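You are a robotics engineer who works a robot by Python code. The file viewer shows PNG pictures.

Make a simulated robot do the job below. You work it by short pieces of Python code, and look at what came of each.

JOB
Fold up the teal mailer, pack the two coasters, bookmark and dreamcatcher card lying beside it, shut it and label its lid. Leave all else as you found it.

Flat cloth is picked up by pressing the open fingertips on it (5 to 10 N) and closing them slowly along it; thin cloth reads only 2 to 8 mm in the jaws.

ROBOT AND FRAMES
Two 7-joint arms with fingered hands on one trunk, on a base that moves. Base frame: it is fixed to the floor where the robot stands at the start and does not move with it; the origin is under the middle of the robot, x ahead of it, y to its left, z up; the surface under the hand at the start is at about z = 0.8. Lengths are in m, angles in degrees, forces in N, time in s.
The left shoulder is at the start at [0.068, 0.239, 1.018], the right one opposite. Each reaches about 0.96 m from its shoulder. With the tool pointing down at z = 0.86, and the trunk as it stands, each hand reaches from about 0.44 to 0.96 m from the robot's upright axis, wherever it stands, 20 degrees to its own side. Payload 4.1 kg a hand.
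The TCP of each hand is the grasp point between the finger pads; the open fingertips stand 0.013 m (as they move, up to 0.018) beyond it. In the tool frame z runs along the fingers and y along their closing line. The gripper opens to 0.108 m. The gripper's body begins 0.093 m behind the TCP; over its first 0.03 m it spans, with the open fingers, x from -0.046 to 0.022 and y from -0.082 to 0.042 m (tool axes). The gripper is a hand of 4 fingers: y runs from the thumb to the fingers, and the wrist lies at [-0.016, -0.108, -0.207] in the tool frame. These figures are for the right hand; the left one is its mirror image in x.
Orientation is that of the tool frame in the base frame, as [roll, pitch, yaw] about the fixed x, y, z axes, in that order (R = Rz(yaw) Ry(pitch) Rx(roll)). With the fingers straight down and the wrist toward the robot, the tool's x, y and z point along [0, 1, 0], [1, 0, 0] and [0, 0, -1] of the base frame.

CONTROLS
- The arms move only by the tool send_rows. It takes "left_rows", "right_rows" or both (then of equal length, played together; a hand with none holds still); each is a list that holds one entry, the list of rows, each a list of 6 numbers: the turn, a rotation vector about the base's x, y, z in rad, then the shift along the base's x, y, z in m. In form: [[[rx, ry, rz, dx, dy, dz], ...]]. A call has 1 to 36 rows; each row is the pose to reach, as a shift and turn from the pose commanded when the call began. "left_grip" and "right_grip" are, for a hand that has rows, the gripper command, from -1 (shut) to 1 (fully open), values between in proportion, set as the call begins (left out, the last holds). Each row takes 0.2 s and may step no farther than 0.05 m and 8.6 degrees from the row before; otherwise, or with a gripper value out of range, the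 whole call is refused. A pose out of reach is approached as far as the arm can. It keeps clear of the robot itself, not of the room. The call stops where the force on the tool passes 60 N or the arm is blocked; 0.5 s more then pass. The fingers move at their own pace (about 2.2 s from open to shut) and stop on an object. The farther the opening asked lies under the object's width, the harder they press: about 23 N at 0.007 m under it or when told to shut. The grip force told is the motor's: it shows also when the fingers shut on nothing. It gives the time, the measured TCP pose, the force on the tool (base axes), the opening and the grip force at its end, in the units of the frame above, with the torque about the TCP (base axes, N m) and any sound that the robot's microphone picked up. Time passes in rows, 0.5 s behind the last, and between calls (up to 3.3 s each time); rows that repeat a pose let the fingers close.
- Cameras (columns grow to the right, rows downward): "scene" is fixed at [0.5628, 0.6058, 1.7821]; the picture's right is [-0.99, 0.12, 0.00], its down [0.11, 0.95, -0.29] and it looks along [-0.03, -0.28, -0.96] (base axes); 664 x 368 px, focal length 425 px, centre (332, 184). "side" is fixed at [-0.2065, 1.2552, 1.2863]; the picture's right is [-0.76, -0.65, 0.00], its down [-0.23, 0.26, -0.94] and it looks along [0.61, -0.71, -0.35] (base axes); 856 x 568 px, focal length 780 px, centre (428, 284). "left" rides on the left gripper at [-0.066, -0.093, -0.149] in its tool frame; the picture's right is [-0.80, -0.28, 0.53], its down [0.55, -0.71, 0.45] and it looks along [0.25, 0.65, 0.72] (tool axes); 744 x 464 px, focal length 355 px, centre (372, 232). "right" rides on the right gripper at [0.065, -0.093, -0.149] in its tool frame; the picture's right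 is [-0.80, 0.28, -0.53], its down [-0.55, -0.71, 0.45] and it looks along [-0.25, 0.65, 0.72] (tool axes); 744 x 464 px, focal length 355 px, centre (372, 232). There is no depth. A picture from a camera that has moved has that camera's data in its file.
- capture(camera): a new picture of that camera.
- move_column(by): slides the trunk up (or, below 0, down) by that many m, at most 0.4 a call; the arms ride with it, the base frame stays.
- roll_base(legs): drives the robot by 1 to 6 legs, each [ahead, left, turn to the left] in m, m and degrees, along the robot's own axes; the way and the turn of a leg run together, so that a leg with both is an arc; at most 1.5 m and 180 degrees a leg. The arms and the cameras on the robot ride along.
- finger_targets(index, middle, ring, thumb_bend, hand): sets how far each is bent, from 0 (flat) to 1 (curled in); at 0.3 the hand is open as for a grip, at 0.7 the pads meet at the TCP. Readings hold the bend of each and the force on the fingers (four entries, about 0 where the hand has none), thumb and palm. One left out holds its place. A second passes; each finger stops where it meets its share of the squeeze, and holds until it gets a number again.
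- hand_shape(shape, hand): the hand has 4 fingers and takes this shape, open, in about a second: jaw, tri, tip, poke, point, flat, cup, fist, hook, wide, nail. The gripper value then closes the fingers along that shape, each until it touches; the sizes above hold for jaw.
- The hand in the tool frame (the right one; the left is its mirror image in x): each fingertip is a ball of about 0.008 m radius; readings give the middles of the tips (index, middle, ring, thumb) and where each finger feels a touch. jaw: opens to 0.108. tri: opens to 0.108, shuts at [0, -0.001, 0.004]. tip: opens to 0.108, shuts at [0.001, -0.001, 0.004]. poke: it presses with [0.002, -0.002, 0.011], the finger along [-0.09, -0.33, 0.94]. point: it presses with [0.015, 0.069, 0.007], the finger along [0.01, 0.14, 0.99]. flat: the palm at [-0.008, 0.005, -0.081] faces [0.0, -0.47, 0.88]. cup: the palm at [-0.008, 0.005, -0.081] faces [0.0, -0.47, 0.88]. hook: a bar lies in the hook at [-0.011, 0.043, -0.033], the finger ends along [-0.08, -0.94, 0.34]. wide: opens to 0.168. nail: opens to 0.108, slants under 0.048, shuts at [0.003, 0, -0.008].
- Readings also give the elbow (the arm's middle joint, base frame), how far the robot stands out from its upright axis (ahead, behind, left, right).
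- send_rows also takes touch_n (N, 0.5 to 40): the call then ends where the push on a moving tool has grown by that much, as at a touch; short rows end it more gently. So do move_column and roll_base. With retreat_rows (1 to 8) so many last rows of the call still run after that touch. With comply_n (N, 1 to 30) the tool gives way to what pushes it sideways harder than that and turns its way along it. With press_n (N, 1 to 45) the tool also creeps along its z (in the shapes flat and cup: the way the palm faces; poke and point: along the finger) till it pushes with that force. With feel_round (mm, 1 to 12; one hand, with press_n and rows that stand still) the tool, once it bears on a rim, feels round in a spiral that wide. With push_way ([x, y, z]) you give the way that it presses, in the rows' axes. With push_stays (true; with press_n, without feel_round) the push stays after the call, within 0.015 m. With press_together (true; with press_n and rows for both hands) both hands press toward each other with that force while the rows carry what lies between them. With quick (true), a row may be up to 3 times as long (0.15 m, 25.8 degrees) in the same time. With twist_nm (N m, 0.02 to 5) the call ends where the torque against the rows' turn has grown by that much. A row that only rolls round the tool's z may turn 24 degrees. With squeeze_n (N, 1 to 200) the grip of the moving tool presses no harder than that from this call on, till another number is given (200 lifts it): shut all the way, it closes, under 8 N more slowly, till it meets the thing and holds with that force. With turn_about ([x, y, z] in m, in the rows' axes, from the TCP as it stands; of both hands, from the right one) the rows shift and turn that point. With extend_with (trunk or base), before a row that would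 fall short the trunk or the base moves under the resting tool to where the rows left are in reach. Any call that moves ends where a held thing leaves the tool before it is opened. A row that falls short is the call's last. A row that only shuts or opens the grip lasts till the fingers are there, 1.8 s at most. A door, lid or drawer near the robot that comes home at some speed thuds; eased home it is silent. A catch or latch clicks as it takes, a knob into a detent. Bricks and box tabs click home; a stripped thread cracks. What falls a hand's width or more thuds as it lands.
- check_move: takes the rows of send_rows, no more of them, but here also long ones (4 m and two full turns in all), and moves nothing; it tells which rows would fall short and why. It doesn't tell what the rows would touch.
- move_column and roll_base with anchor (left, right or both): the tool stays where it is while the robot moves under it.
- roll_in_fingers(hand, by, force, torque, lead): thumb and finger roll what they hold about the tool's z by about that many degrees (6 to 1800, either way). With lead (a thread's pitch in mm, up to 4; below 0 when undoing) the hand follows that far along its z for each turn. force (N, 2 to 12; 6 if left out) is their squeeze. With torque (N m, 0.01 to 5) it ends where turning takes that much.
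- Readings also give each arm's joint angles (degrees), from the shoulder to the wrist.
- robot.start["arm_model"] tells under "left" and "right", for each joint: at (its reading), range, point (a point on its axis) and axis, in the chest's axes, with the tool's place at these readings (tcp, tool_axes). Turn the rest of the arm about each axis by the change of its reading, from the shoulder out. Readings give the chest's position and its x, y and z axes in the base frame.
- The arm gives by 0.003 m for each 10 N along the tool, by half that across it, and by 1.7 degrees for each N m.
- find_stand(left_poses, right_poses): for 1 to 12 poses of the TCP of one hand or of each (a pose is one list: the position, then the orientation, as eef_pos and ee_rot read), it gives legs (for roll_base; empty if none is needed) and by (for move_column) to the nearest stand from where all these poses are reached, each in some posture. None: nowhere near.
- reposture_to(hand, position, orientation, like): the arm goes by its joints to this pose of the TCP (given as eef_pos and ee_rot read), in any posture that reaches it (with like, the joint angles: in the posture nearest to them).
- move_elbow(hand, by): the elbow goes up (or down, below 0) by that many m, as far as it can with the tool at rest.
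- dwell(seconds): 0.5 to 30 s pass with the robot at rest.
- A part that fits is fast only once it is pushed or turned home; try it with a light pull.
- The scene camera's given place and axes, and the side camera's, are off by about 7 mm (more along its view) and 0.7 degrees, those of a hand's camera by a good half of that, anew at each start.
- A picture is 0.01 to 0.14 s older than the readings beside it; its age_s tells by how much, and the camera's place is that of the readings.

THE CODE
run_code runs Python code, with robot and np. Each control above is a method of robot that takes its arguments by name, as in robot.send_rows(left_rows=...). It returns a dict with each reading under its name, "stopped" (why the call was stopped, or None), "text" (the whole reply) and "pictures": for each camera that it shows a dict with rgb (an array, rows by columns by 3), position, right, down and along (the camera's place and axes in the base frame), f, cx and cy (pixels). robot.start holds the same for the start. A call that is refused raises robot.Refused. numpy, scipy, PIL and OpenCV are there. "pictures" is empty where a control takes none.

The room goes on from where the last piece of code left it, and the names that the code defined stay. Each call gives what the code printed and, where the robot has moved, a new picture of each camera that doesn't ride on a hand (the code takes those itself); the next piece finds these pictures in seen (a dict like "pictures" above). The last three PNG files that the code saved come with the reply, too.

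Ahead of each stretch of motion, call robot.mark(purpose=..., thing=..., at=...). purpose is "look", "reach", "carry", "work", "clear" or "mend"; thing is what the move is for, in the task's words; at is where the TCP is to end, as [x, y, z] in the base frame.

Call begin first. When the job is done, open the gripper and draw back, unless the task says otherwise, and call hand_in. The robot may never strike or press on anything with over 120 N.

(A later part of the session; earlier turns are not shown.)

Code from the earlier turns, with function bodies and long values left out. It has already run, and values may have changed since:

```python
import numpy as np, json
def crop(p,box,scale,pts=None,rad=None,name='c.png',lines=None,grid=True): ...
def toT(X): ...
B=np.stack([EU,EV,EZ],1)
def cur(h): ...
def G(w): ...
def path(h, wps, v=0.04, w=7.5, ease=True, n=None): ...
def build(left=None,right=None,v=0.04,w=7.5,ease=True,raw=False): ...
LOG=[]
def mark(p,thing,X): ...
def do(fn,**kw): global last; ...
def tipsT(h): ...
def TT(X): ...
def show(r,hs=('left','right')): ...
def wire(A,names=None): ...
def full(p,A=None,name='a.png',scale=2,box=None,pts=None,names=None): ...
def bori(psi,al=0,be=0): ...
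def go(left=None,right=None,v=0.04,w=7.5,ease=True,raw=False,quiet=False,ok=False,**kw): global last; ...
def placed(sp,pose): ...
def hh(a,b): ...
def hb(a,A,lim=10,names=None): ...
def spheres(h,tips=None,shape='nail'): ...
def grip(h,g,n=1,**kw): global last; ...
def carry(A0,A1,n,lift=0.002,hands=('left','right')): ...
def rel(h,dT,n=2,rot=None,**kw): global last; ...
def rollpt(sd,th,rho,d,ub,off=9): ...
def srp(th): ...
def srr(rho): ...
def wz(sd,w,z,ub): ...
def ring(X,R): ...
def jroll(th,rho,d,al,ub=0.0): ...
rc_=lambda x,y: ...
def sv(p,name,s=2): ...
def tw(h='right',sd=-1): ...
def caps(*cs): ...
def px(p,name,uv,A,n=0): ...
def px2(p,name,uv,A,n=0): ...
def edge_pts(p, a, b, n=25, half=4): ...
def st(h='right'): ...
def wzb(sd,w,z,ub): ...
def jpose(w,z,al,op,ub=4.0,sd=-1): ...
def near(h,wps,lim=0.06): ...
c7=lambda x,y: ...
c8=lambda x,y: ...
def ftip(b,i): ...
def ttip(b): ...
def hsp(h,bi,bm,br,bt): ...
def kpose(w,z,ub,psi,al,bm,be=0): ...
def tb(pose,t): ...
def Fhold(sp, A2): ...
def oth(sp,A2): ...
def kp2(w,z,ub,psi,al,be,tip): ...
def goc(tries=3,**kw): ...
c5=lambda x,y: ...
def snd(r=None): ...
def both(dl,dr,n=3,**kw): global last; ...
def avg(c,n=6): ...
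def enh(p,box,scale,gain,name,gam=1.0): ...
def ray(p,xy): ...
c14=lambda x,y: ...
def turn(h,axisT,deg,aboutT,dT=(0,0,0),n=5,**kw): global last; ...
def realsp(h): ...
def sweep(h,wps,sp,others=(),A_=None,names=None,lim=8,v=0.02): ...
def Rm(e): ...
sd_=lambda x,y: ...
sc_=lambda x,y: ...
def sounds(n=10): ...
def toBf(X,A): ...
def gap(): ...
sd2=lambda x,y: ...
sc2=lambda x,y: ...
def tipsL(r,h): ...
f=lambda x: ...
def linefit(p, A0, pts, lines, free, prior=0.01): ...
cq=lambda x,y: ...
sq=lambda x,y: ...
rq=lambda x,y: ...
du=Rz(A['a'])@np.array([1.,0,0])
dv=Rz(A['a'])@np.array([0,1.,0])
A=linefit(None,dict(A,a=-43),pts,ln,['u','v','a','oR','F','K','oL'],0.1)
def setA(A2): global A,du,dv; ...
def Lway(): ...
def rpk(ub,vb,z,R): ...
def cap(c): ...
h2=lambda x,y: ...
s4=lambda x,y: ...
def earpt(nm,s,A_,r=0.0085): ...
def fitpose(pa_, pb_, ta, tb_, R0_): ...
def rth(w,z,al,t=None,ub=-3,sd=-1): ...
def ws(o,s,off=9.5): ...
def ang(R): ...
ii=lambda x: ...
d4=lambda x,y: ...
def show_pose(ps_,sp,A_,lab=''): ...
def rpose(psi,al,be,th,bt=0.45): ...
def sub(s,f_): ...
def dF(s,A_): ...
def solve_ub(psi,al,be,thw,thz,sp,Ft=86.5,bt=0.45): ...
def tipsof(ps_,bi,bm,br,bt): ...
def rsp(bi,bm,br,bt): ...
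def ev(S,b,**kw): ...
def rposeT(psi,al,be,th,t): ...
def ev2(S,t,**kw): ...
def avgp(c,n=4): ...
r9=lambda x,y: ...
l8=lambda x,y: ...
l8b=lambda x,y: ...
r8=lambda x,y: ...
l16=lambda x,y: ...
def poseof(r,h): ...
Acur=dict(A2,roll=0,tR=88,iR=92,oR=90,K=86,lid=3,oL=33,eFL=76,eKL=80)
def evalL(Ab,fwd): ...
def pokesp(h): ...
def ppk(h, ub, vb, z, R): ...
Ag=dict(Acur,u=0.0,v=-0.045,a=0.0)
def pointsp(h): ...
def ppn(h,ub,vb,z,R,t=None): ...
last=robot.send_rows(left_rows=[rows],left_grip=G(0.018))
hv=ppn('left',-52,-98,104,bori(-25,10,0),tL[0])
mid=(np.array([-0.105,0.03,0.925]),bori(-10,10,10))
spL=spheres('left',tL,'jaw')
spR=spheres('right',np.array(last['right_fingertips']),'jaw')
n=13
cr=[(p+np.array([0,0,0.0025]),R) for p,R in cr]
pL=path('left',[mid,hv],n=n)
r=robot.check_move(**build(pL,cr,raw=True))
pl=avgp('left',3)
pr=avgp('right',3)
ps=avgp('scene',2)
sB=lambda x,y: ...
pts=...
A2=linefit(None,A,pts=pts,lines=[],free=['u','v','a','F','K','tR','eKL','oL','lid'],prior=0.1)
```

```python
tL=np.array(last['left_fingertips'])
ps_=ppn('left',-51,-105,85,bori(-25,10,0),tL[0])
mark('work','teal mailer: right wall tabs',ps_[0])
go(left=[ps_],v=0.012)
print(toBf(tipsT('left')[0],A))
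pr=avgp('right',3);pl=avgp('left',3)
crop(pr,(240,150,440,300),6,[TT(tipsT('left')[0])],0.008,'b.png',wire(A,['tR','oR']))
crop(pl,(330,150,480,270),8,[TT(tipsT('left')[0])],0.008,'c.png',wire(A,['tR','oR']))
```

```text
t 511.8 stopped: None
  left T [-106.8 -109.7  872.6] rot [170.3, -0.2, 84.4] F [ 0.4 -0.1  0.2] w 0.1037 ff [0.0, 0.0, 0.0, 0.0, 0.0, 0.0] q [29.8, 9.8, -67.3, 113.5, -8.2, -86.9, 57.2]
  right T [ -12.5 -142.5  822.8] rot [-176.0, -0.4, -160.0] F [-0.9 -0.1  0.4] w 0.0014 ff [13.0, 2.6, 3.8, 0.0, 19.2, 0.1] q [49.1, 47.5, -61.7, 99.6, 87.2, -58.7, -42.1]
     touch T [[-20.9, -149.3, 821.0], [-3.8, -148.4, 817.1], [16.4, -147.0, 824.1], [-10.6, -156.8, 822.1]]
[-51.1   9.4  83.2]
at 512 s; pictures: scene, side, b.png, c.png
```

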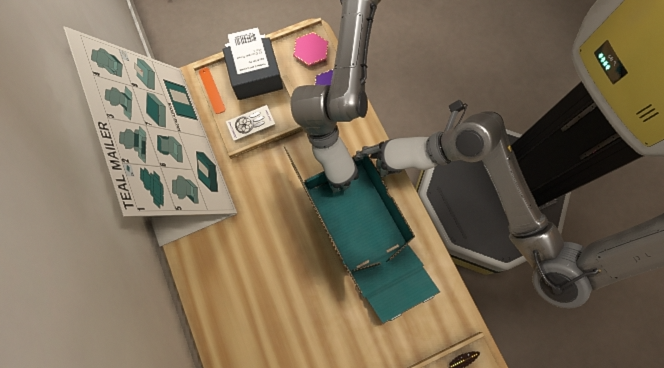

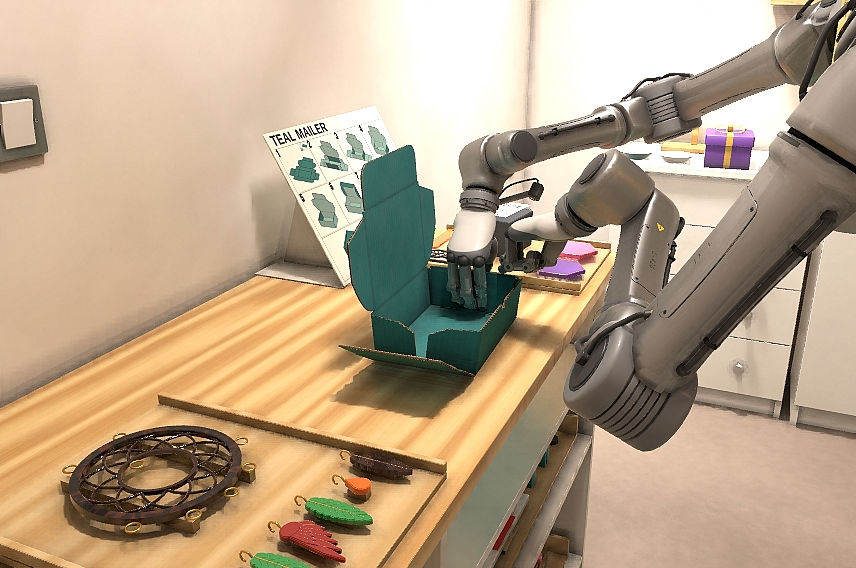

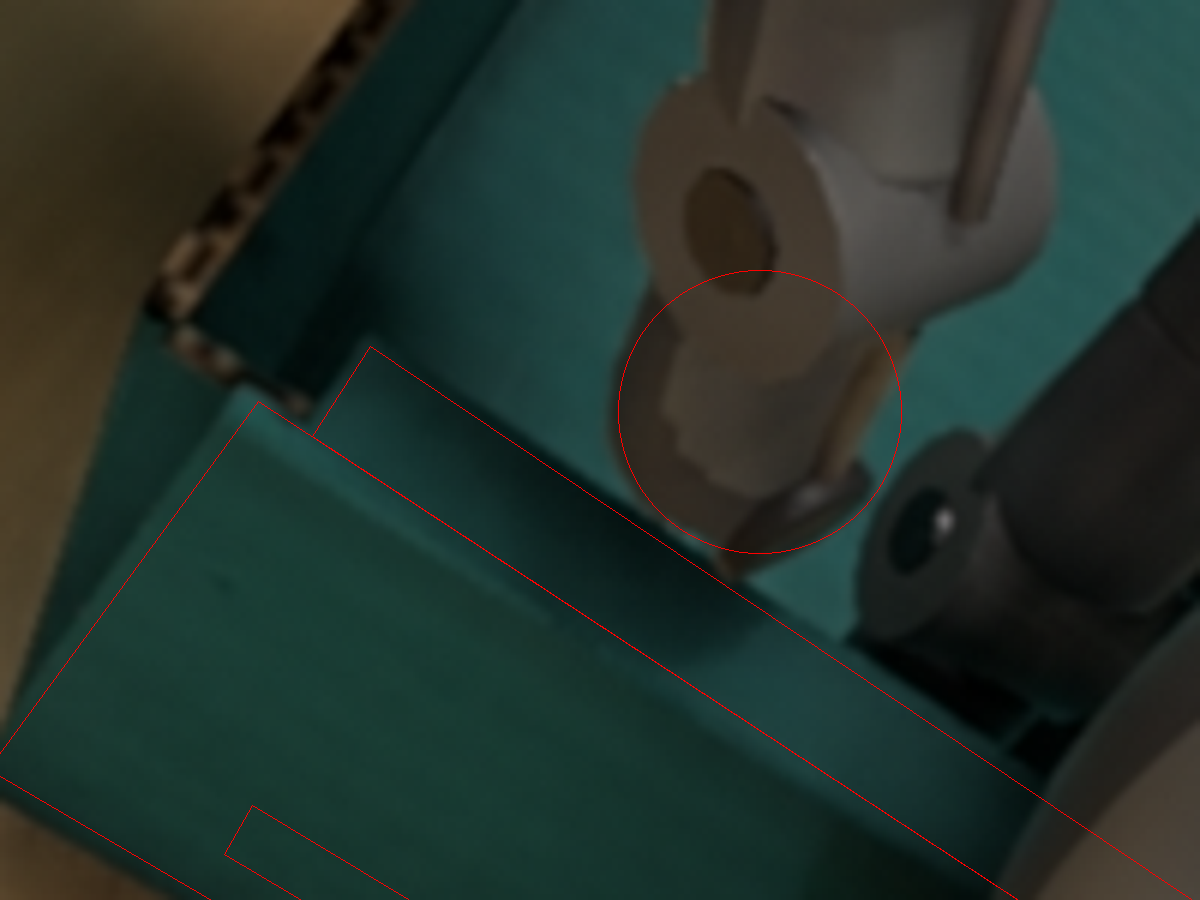

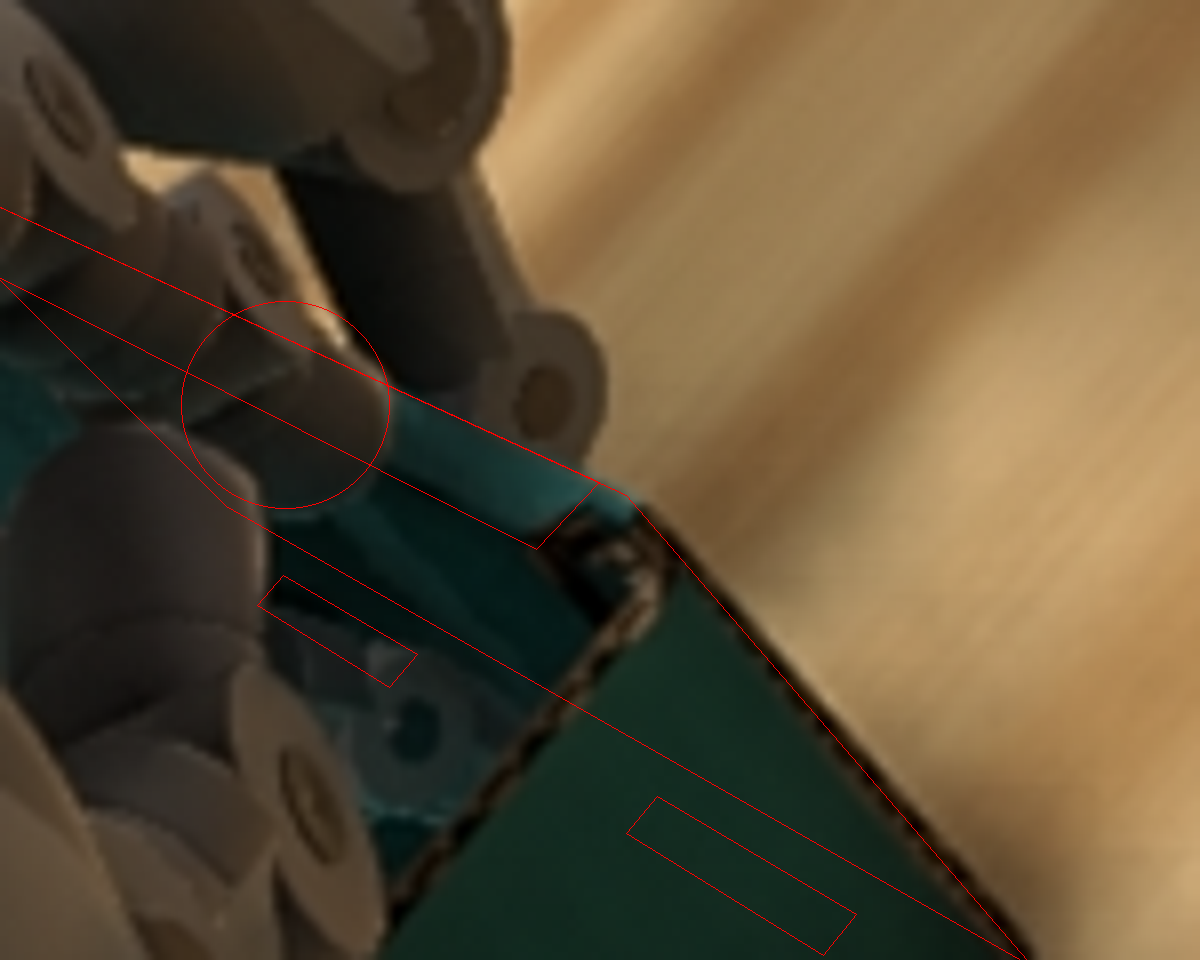

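```python
d1=B@(-dv*0.0022)
rows=[[0,0,0]+[float(x) for x in d1+np.array([0,0,-z])] for z in np.arange(0,0.0181,0.0015)]
last=robot.send_rows(left_rows=[rows],touch_n=13);LOG.append(last);show(last);print(last['text'][:300])
print(toBf(tipsT('left')[0],A),last['left_fingertips'][0]);st('right')
pr=avgp('right',3);pd_=avgp('side',4)
crop(pr,(240,150,440,300),6,[TT(tipsT('left')[0])],0.008,'b.png',wire(A,['tR','oR']))
enh(pd_,(410,250,530,350),9,2.0,'c.png',0.7)
```

```text
t 514.8 stopped: stopped in row 13 (left hand): the force on the tool changed by as much as was asked; the commanded pose now lies on the row's line, as far along as the tool got
  left T [-105.7 -112.1  865.4] rot [168.4, 0.6, 84.7] F [0.4 2.2 4.7] w 0.1037 ff [5.3, 0.0, 0.0, 0.1, 0.0, 0.0] q [28.5, 10.1, -67.9, 112.5, -10.9, -83.7, 58.4]
     touch T [[-49.6, -153.6, 874.8], None, None, None]
  right T [ -12.6 -142.4  822.7] rot [-176.0, -0.4, -160.0] F [ 0.3 -0.4 -0.3] w 0.0014 ff [12.8, 2.3, 3.3, 0.0, 18.6, 0.0] q [49.2, 47.5, -61.7, 99.5, 87.3, -58.7, -42.2]
     touch T [[-19.9, -150.0, 820.0], [-3.1, -148.5, 817.3], [15.9, -146.5, 822.9], [-10.7, -158.6, 823.1]]
time: 514.8
left_eef_pos: [0.3955, 0.3137, 0.8654]
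left_ee_rot: [168.4, 0.6, 84.7]
left_contact_force: [-0.3, 2.2, 4.7]
left_wrist_torque: [-0.17, -0.32, 0.14]
left_gripper_width: 0.1037
left_gripper_force: 0.1
left_shape: point
left_bend: [0.28, 1.0, 1.0, 0.99]
left_finger forces: [5.3, 0.0, 0.0, 0
[-50.3   7.6  78.4] [-0.0157, 0.0668, -0.0004]
ff [12.8, 2.3, 3.3, 0.0, 18.6, 0.0] F [0.4, -0.3, -0.3] w 0.0014 [[np.float64(-19.9), np.float64(-101.3), np.float64(18.9)], [np.float64(-2.8), np.float64(-99.0), np.float64(16.6)], [np.float64(16.2), np.float64(-100.1), np.float64(22.4)], [np.float64(-10.8), np.float64(-119.6), np.float64(20.4)]]
at 515 s; pictures: scene, side, b.png, c.png
```

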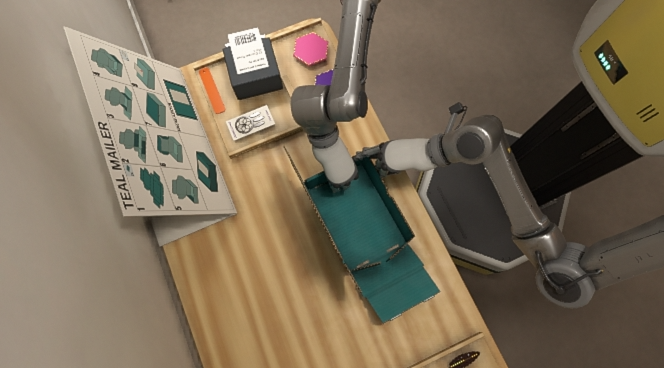

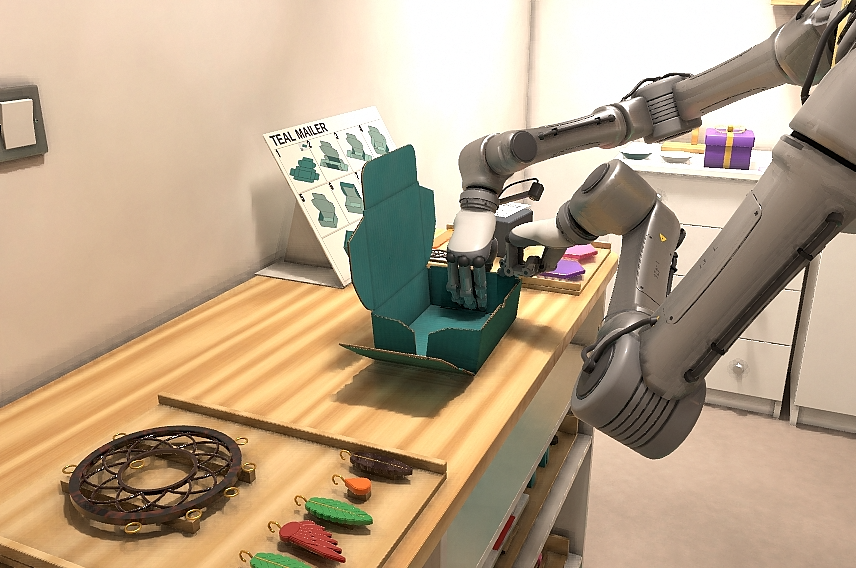

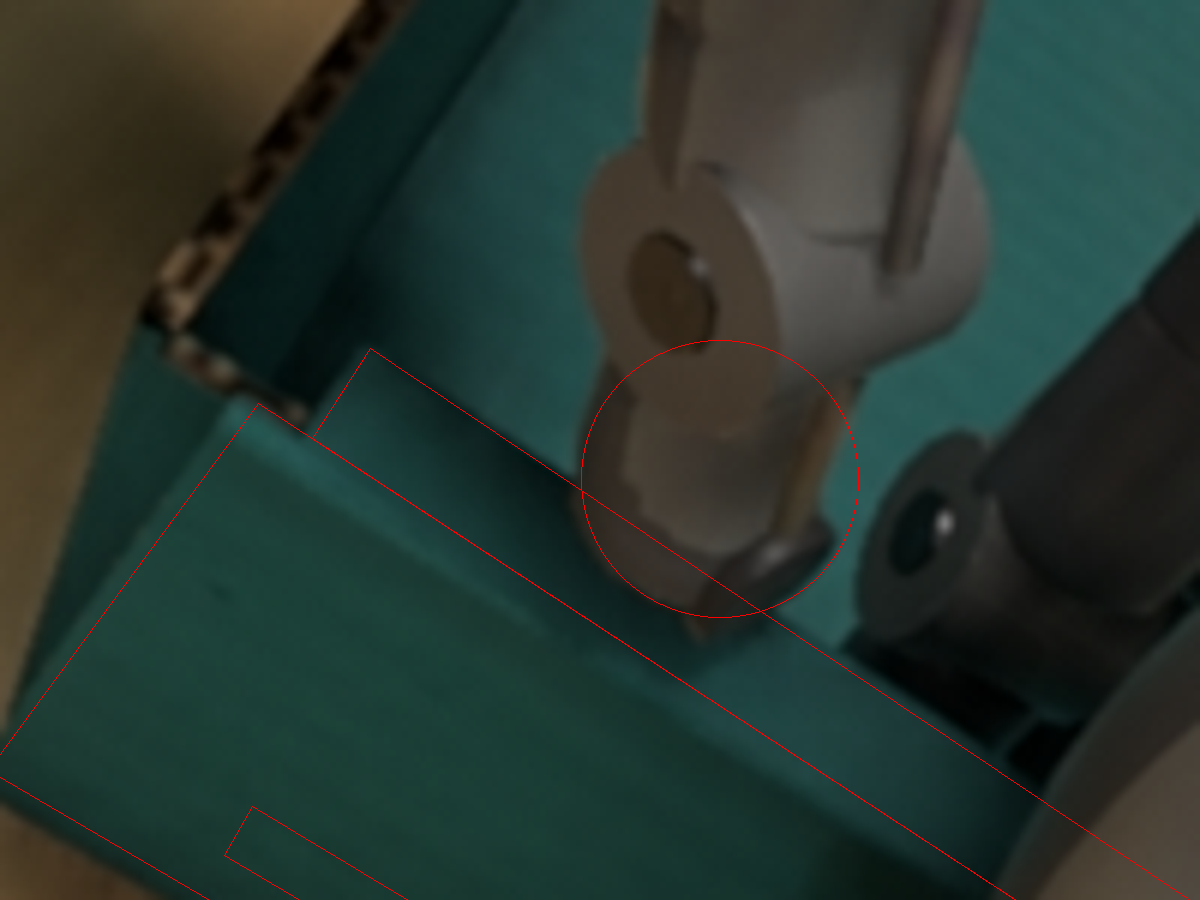

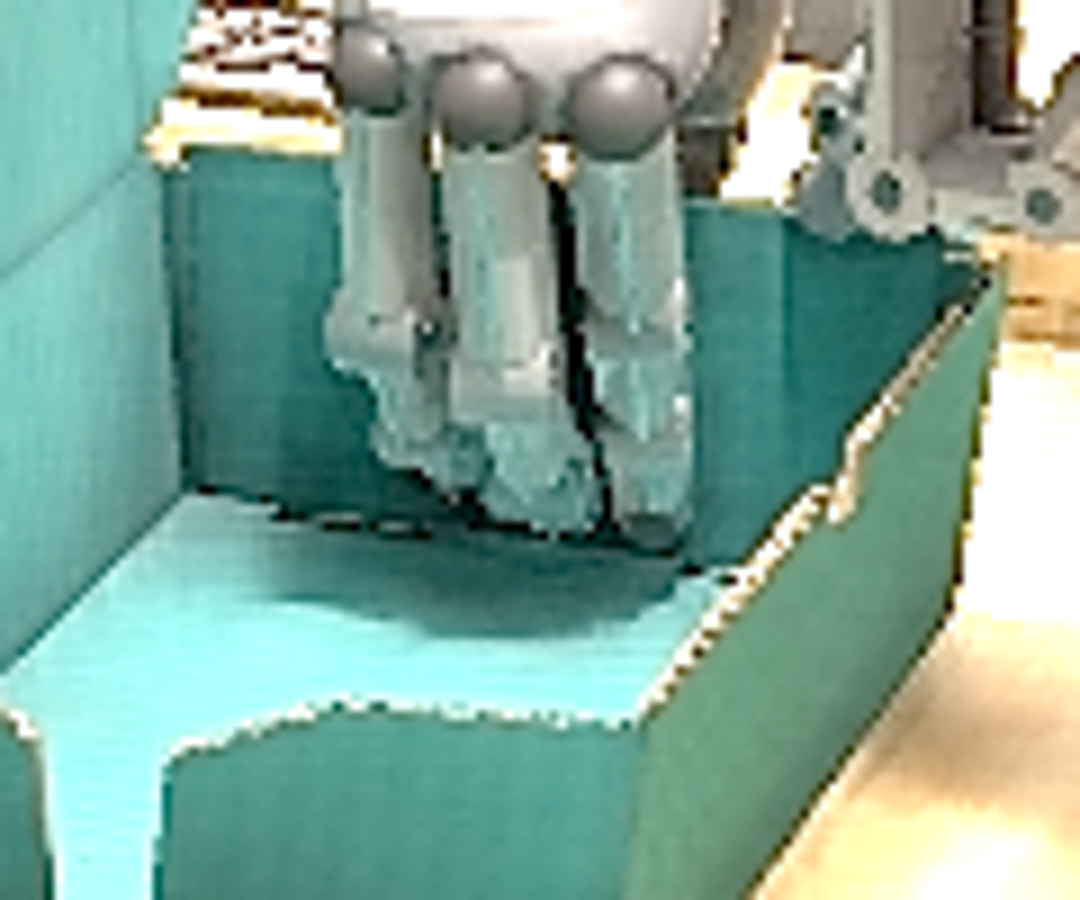

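```python
rel('left',(0,0,-0.008),n=4)
print(toBf(tipsT('left')[0],A))
grip('right',G(0.016),n=2)
st('right');print(toBf(tipsT('left')[0],A))
pr=avgp('right',3);pd_=avgp('side',4)
crop(pr,(240,150,440,300),6,[TT(tipsT('left')[0])],0.008,'b.png',wire(A,['tR','oR']))
enh(pd_,(410,250,530,350),9,2.0,'c.png',0.7)
```

```text
t 516.1 stopped: None
  left T [-107.3 -113.3  862.6] rot [167.7, 0.5, 84.7] F [-4.8  2.6 14.5] w 0.0 ff [15.9, 0.1, 0.0, 0.1, 0.0, 0.0] q [28.0, 10.2, -68.2, 111.9, -11.9, -82.8, 58.7]
     touch T [[-45.5, -156.8, 874.6], None, None, None]
  right T [ -12.6 -142.8  822.7] rot [-176.0, -0.4, -160.1] F [ 2.2 -2.7 -0.7] w 0.0014 ff [12.3, 2.2, 2.7, 0.0, 19.3, 0.0] q [49.1, 47.4, -61.7, 99.2, 87.4, -58.7, -42.5]
     touch T [[-20.3, -149.6, 819.9], [-1.9, -148.1, 816.9], [15.8, -147.9, 823.5], [-10.6, -158.0, 822.6]]
[-49.    6.   77.4]
t 517.8 stopped: None
  left T [-105.7 -112.4  863.1] rot [167.7, 0.5, 84.8] F [-1.1  2.3 15.5] w 0.0 ff [15.8, 0.1, 0.0, 0.0, 0.0, 0.0] q [28.0, 10.2, -68.2, 111.8, -12.0, -82.8, 58.8]
     touch T [[-45.2, -153.9, 875.3], None, None, None]
  right T [ -12.6 -142.8  822.4] rot [-175.9, -0.4, -160.1] F [ 0.1 -1.8 -0.6] w 0.0211 ff [0.0, 0.0, 0.0, 0.1, 1.1, 0.1] q [49.1, 47.4, -61.8, 99.2, 87.3, -58.7, -42.4]
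     touch T [None, None, None, [-10.7, -158.9, 822.1]]
ff [0.0, 0.0, 0.0, 0.1, 1.1, 0.1] F [0.6, -1.7, -0.6] w 0.0211 [[np.float64(-20.3), np.float64(-83.2), np.float64(16.5)], [np.float64(-3.8), np.float64(-82.9), np.float64(16.8)], [np.float64(15.9), np.float64(-82.7), np.float64(19.8)], [np.float64(-10.3), np.float64(-121.2), np.float64(20.3)]]
[-47.5   7.9  76.7]
at 518 s; pictures: scene, side, b.png, c.png
```

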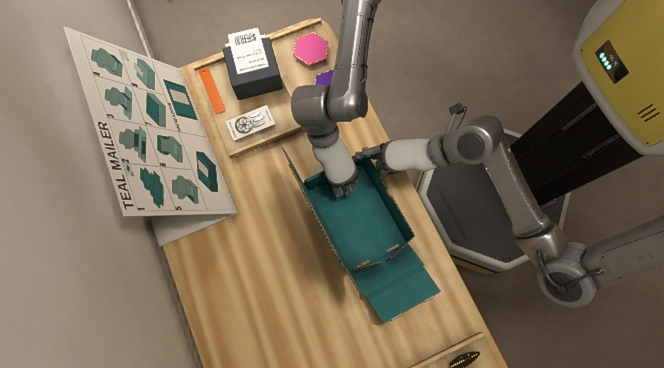

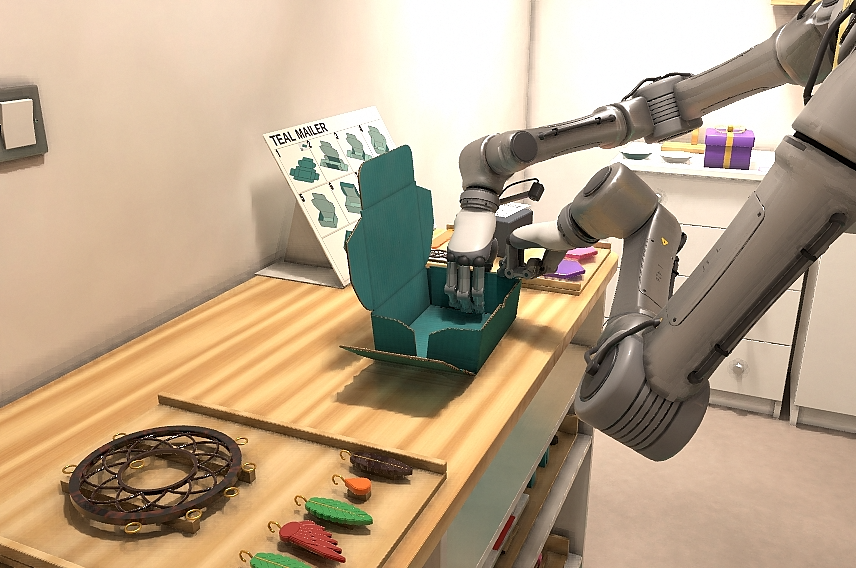

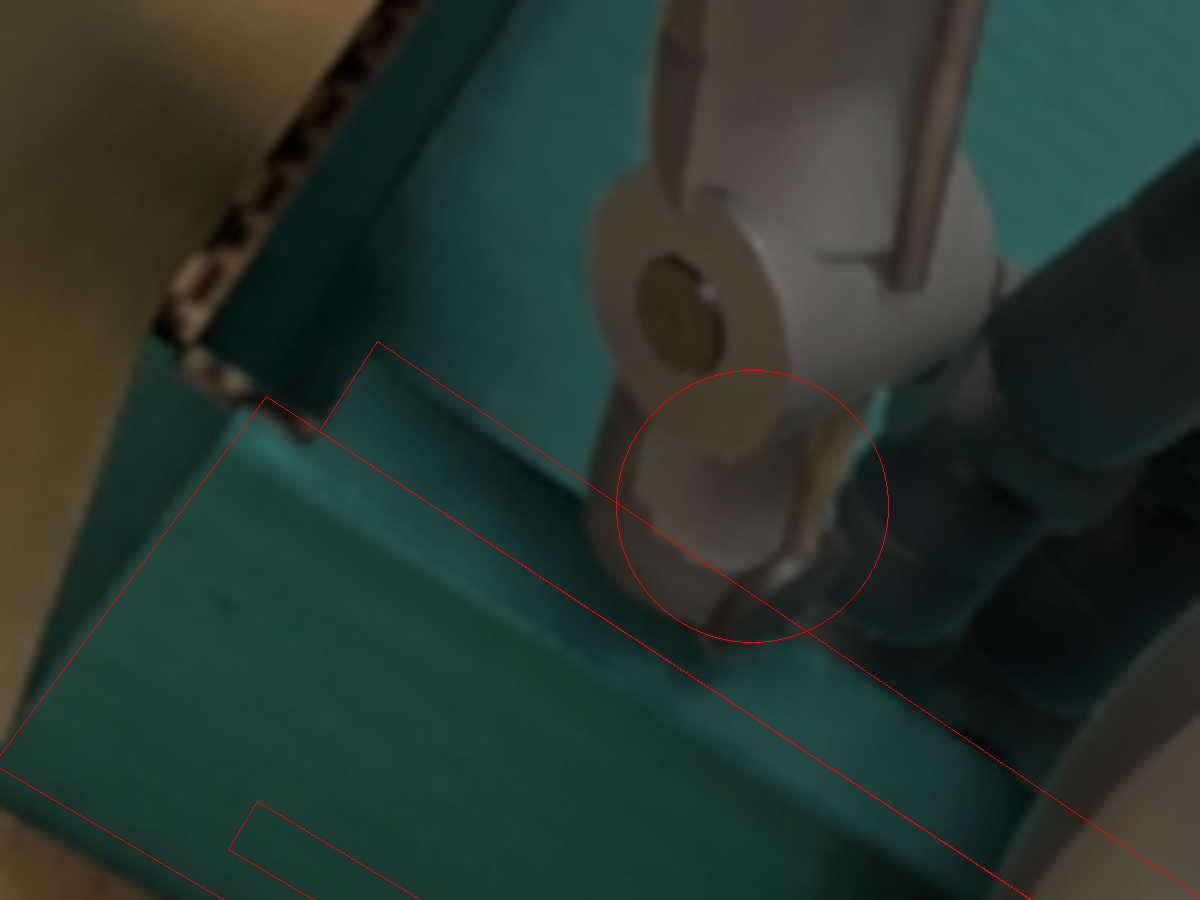

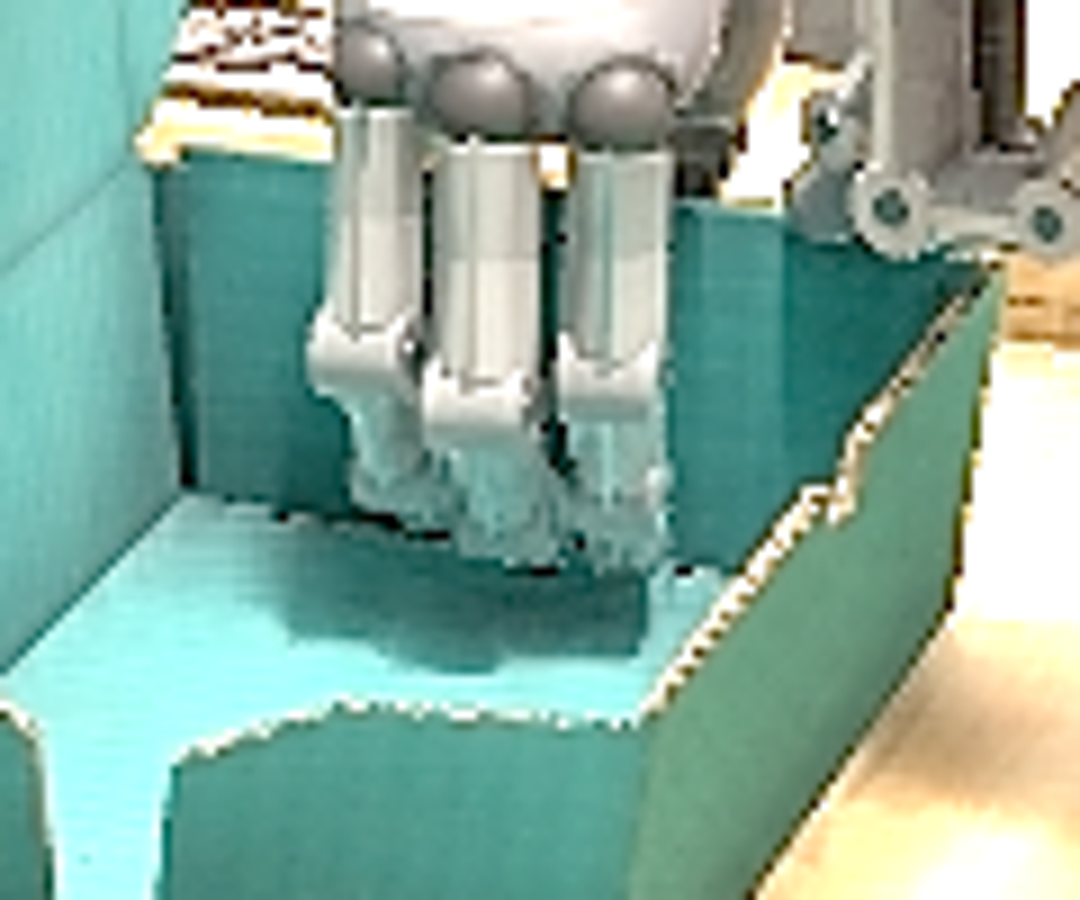

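```python
X,R=cur('right')
W=[(X-dv*0.007+np.array([0,0,0.004]),R),(X-dv*0.008+du*0.006+np.array([0,0,0.045]),R),ppk('right',8,-106,98,bori(90,12))]
sp=spheres('right',np.array(last['right_fingertips']),'jaw');sL=realsp('left')
sweep('right',W,sp,[sL],lim=6,v=0.015)
print(hh(placed(pokesp('right'),ppk('right',8,-106,80,bori(90,15))),sL),hb(placed(pokesp('right'),ppk('right',8,-106,80,bori(90,15))),A,15))
```

```text
[-12, -150, 831] [26] {'eFR': (0, 't3'), 'iR': (5, 'i3')}
[-10, -150, 845] [27] {'eFR': (1, 't3'), 'iR': (6, 'i3')}
[-8, -150, 860] [25] {'eFR': (2, 't3'), 'iR': (6, 'i3')}
[-5, -150, 873] [24] {}
[-1, -150, 884] [26] {}
[4, -150, 894] [33] {}
[10, -150, 902] [41] {}
(41, 'i3', 'i3') {'oR': (4, 'i3'), 'tR': (2, 'i3'), 'iR': (2, 'i3')}
at 518 s; pictures: none, as the robot has not moved
```

```python
setA(dict(A,eFR=90,eKR=90,u=A['u']+0.0015,K=84))
mark('clear','teal mailer: right wall',W[-1][0])
goc(right=W,v=0.02,w=6)
do('hand_shape',shape='poke',hand='right')
print(last['right_fingertips'],toBf(tipsT('right')[0],A))
pl=avgp('left',3);pd_=avgp('side',4);pr=avgp('right',3)
full(pr,A,'b.png',2,names=['base','F','oR','K','eFL','eKL','tR'],pts=[TT(tipsT('right')[0]),TT(tipsT('left')[0])])
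full(pl,A,'a.png',2,names=['base','F','oR','tR','K'],pts=[TT(tipsT('right')[0])])
enh(pd_,(410,250,530,350),9,2.0,'c.png',0.7)
```

```text
t 520.4 stopped: None
  left T [-105.1 -113.1  862.9] rot [167.7, 0.5, 84.8] F [ 1.1  1.1 14.8] w 0.104 ff [15.2, 0.0, 0.0, 0.0, 0.0, 0.0] q [28.1, 10.1, -68.1, 111.8, -11.9, -82.8, 58.8]
     touch T [[-44.1, -155.5, 873.7], None, None, None]
  right T [  10.4 -150.9  901.5] rot [167.6, 0.2, -160.6] F [0.2 0.4 0.3] w 0.0168 ff [0.1, 0.0, 0.2, 0.0, 0.0, 0.0] q [47.2, 51.2, -48.6, 96.6, 106.8, -60.2, -55.5]
t 522.0 stopped: None
  left T [-105.5 -113.3  863.2] rot [167.7, 0.5, 84.8] F [ 0.5  0.6 15.2] w 0.0001 ff [16.1, 0.0, 0.1, 0.0, 0.1, 0.0] q [28.1, 10.1, -68.1, 111.8, -11.9, -82.8, 58.8]
     touch T [[-45.2, -155.5, 874.0], None, None, None]
  right T [  10.  -150.7  901.6] rot [167.8, 0.2, -160.5] F [ 0.5 -0.1  0.3] w 0.0 ff [0.0, 0.1, 0.0, 0.0, 0.1, 0.0] q [47.2, 51.2, -48.6, 96.7, 106.7, -60.1, -55.5]
[[0.0019, 0.0045, 0.0048], [-0.01, -0.0032, -0.0496], [-0.0278, -0.0078, -0.0547], [0.0056, -0.0024, -0.0426]] [ 7.4 10.6 96.9]
at 522 s; pictures: scene, side, b.png, a.png, c.png
```

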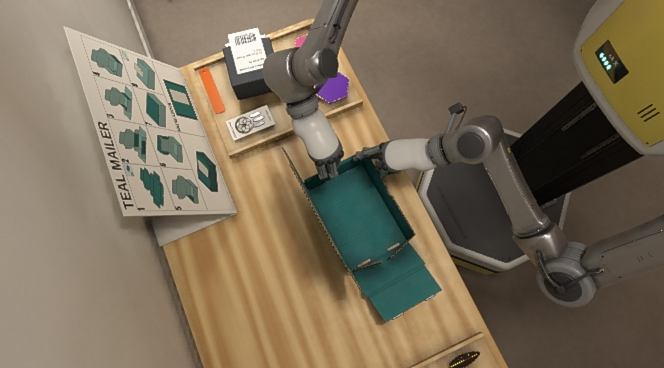

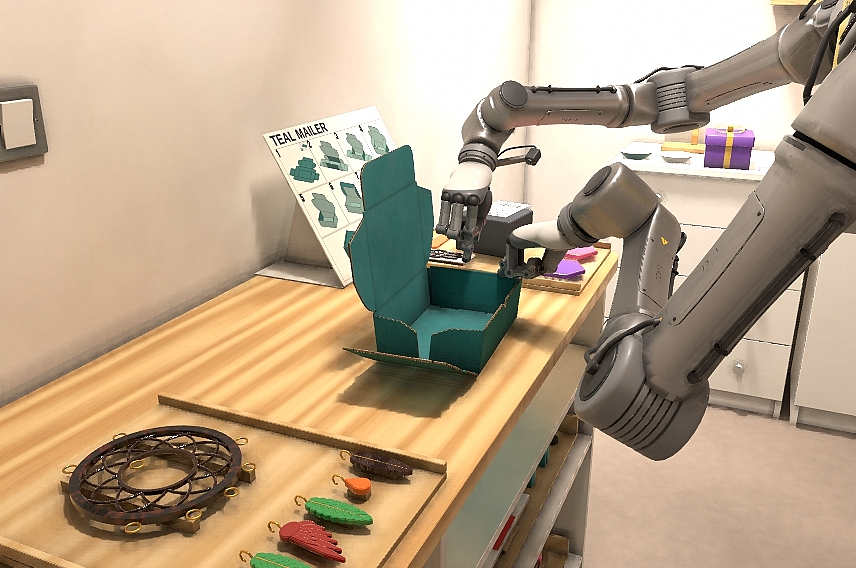

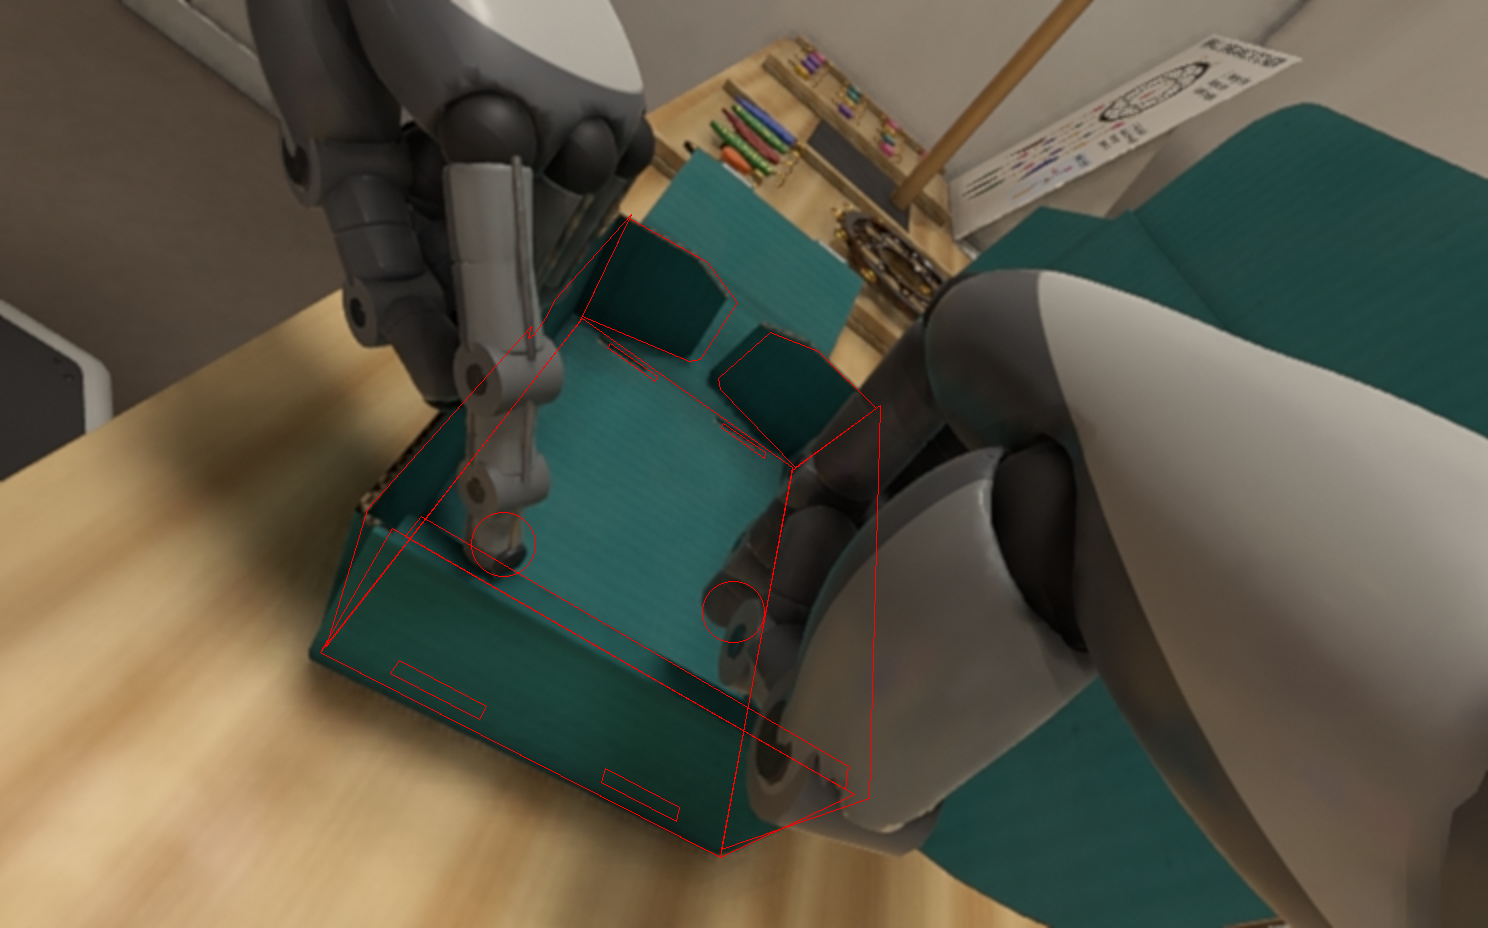

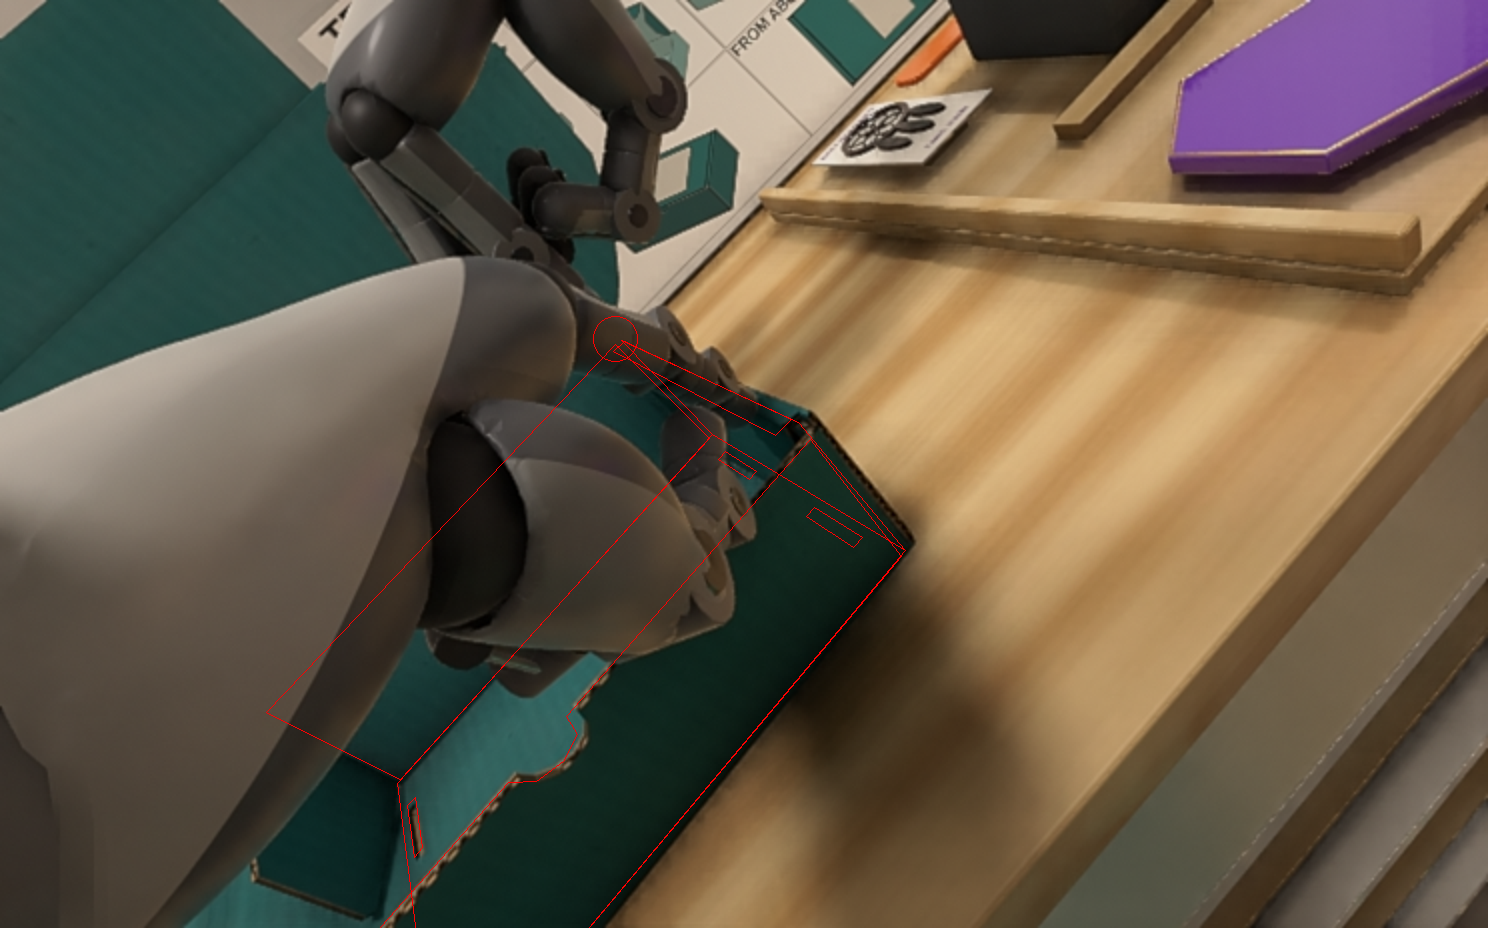

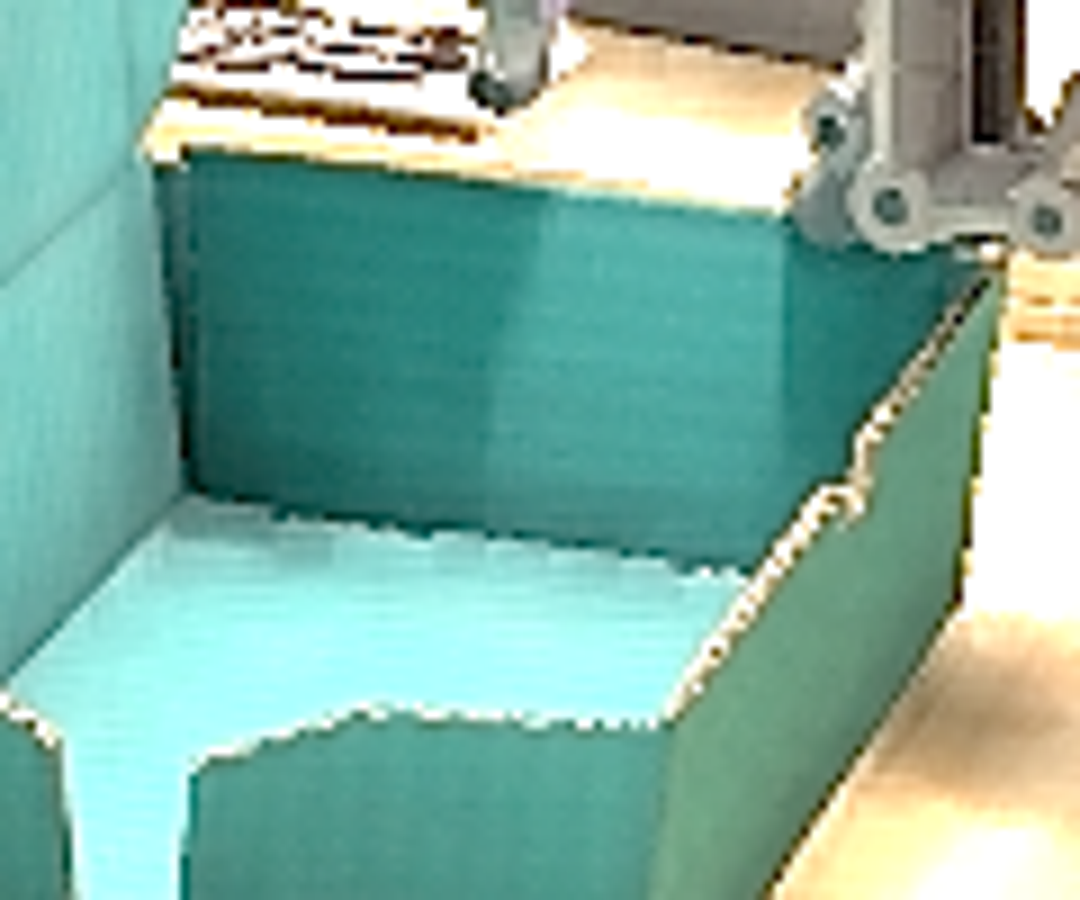

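```python
pts=[('base',(-74,-113),-1,h2(311,655),pr),('oR',(-74,-183),-1,h2(380,528),pr),('F',(-142.5,-110.5),0,h2(360,507),pr),('tR',(-70.5,-190),-1,h2(412,516),pr),('eKL',(124,180),0,h2(765,325),pr),('eFL',(-124,180),0,h2(727,296),pr),('F',(-142.5,110.5),0,h2(625,217),pr),('iL',(-67.5,256.5),0,h2(695,150),pr),('iL',(67.5,256.5),0,h2(863,280),pr),
('base',(-74,-113),-1,h2(914,543),pl),('F',(-142.5,-11),0,h2(582,710),pl),('F',(-142.5,11),0,h2(519,778),pl),('eKL',(124,180),0,h2(254,878),pl)]
A2=linefit(None,A,pts=pts,lines=[],free=['u','v','a','F','K','eKL','eFL','oL'],prior=0.1)
setA(A2);print(toBf(tipsT('right')[0],A2),toBf(tipsT('left')[0],A2),last['right_fingertips'])
tp=np.array([0.0035,-0.0008,0.0025])
ps_=ppn('right',5,-106,85,bori(90,14),tp)
mark('work','teal mailer: right wall',ps_[0])
go(right=[ps_],v=0.012)
print(toBf(tipsT('right')[0],A),last['right_fingertips'][0])
pr=avgp('right',3)
crop(pr,(280,240,480,390),6,[TT(tipsT('right')[0])],0.008,'b.png',wire(A,['tR','oR']))
```

```text
{'u': np.float64(-8.1), 'v': np.float64(-44.7), 'a': np.float64(3.9), 'F': np.float64(85.1), 'K': np.float64(82.9), 'eKL': np.float64(78.9), 'eFL': np.float64(73.2), 'oL': np.float64(30.2)} res [-0.5  1.9 -0.7  3.7  0.7  4.8 -0.3  0.6 -0.3  0.2  0.2  0.  -1.4 -3.5
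  2.4  0.  -0.1  1.1  0.3  2.8 -3.5  1.4 -1.1  1.2 -0.2 -0.1]
[ 9.1 11.5 96.9] [-48.6   8.8  77.4] [[0.0019, 0.0045, 0.0048], [-0.01, -0.0032, -0.0496], [-0.0278, -0.0078, -0.0547], [0.0056, -0.0024, -0.0426]]
t 523.1 stopped: None
  left T [-105.2 -113.3  863.2] rot [167.7, 0.5, 84.8] F [ 1.7 -0.7 15.5] w 0.1035 ff [16.0, 0.0, 0.0, 0.1, 0.0, 0.1] q [28.1, 10.1, -68.1, 111.8, -11.9, -82.8, 58.8]
     touch T [[-44.5, -154.8, 874.2], None, None, None]
  right T [   6.7 -149.9  888.1] rot [166.0, -0.1, -158.9] F [-0.4  0.5  0. ] w 0.0 ff [0.1, 0.0, 0.1, 0.1, 0.0, 0.1] q [46.0, 49.9, -47.8, 94.3, 108.7, -61.3, -59.6]
[ 4.4  9.  84.5] [0.0032, 0.0013, 0.003]
at 523 s; pictures: scene, side, b.png
```

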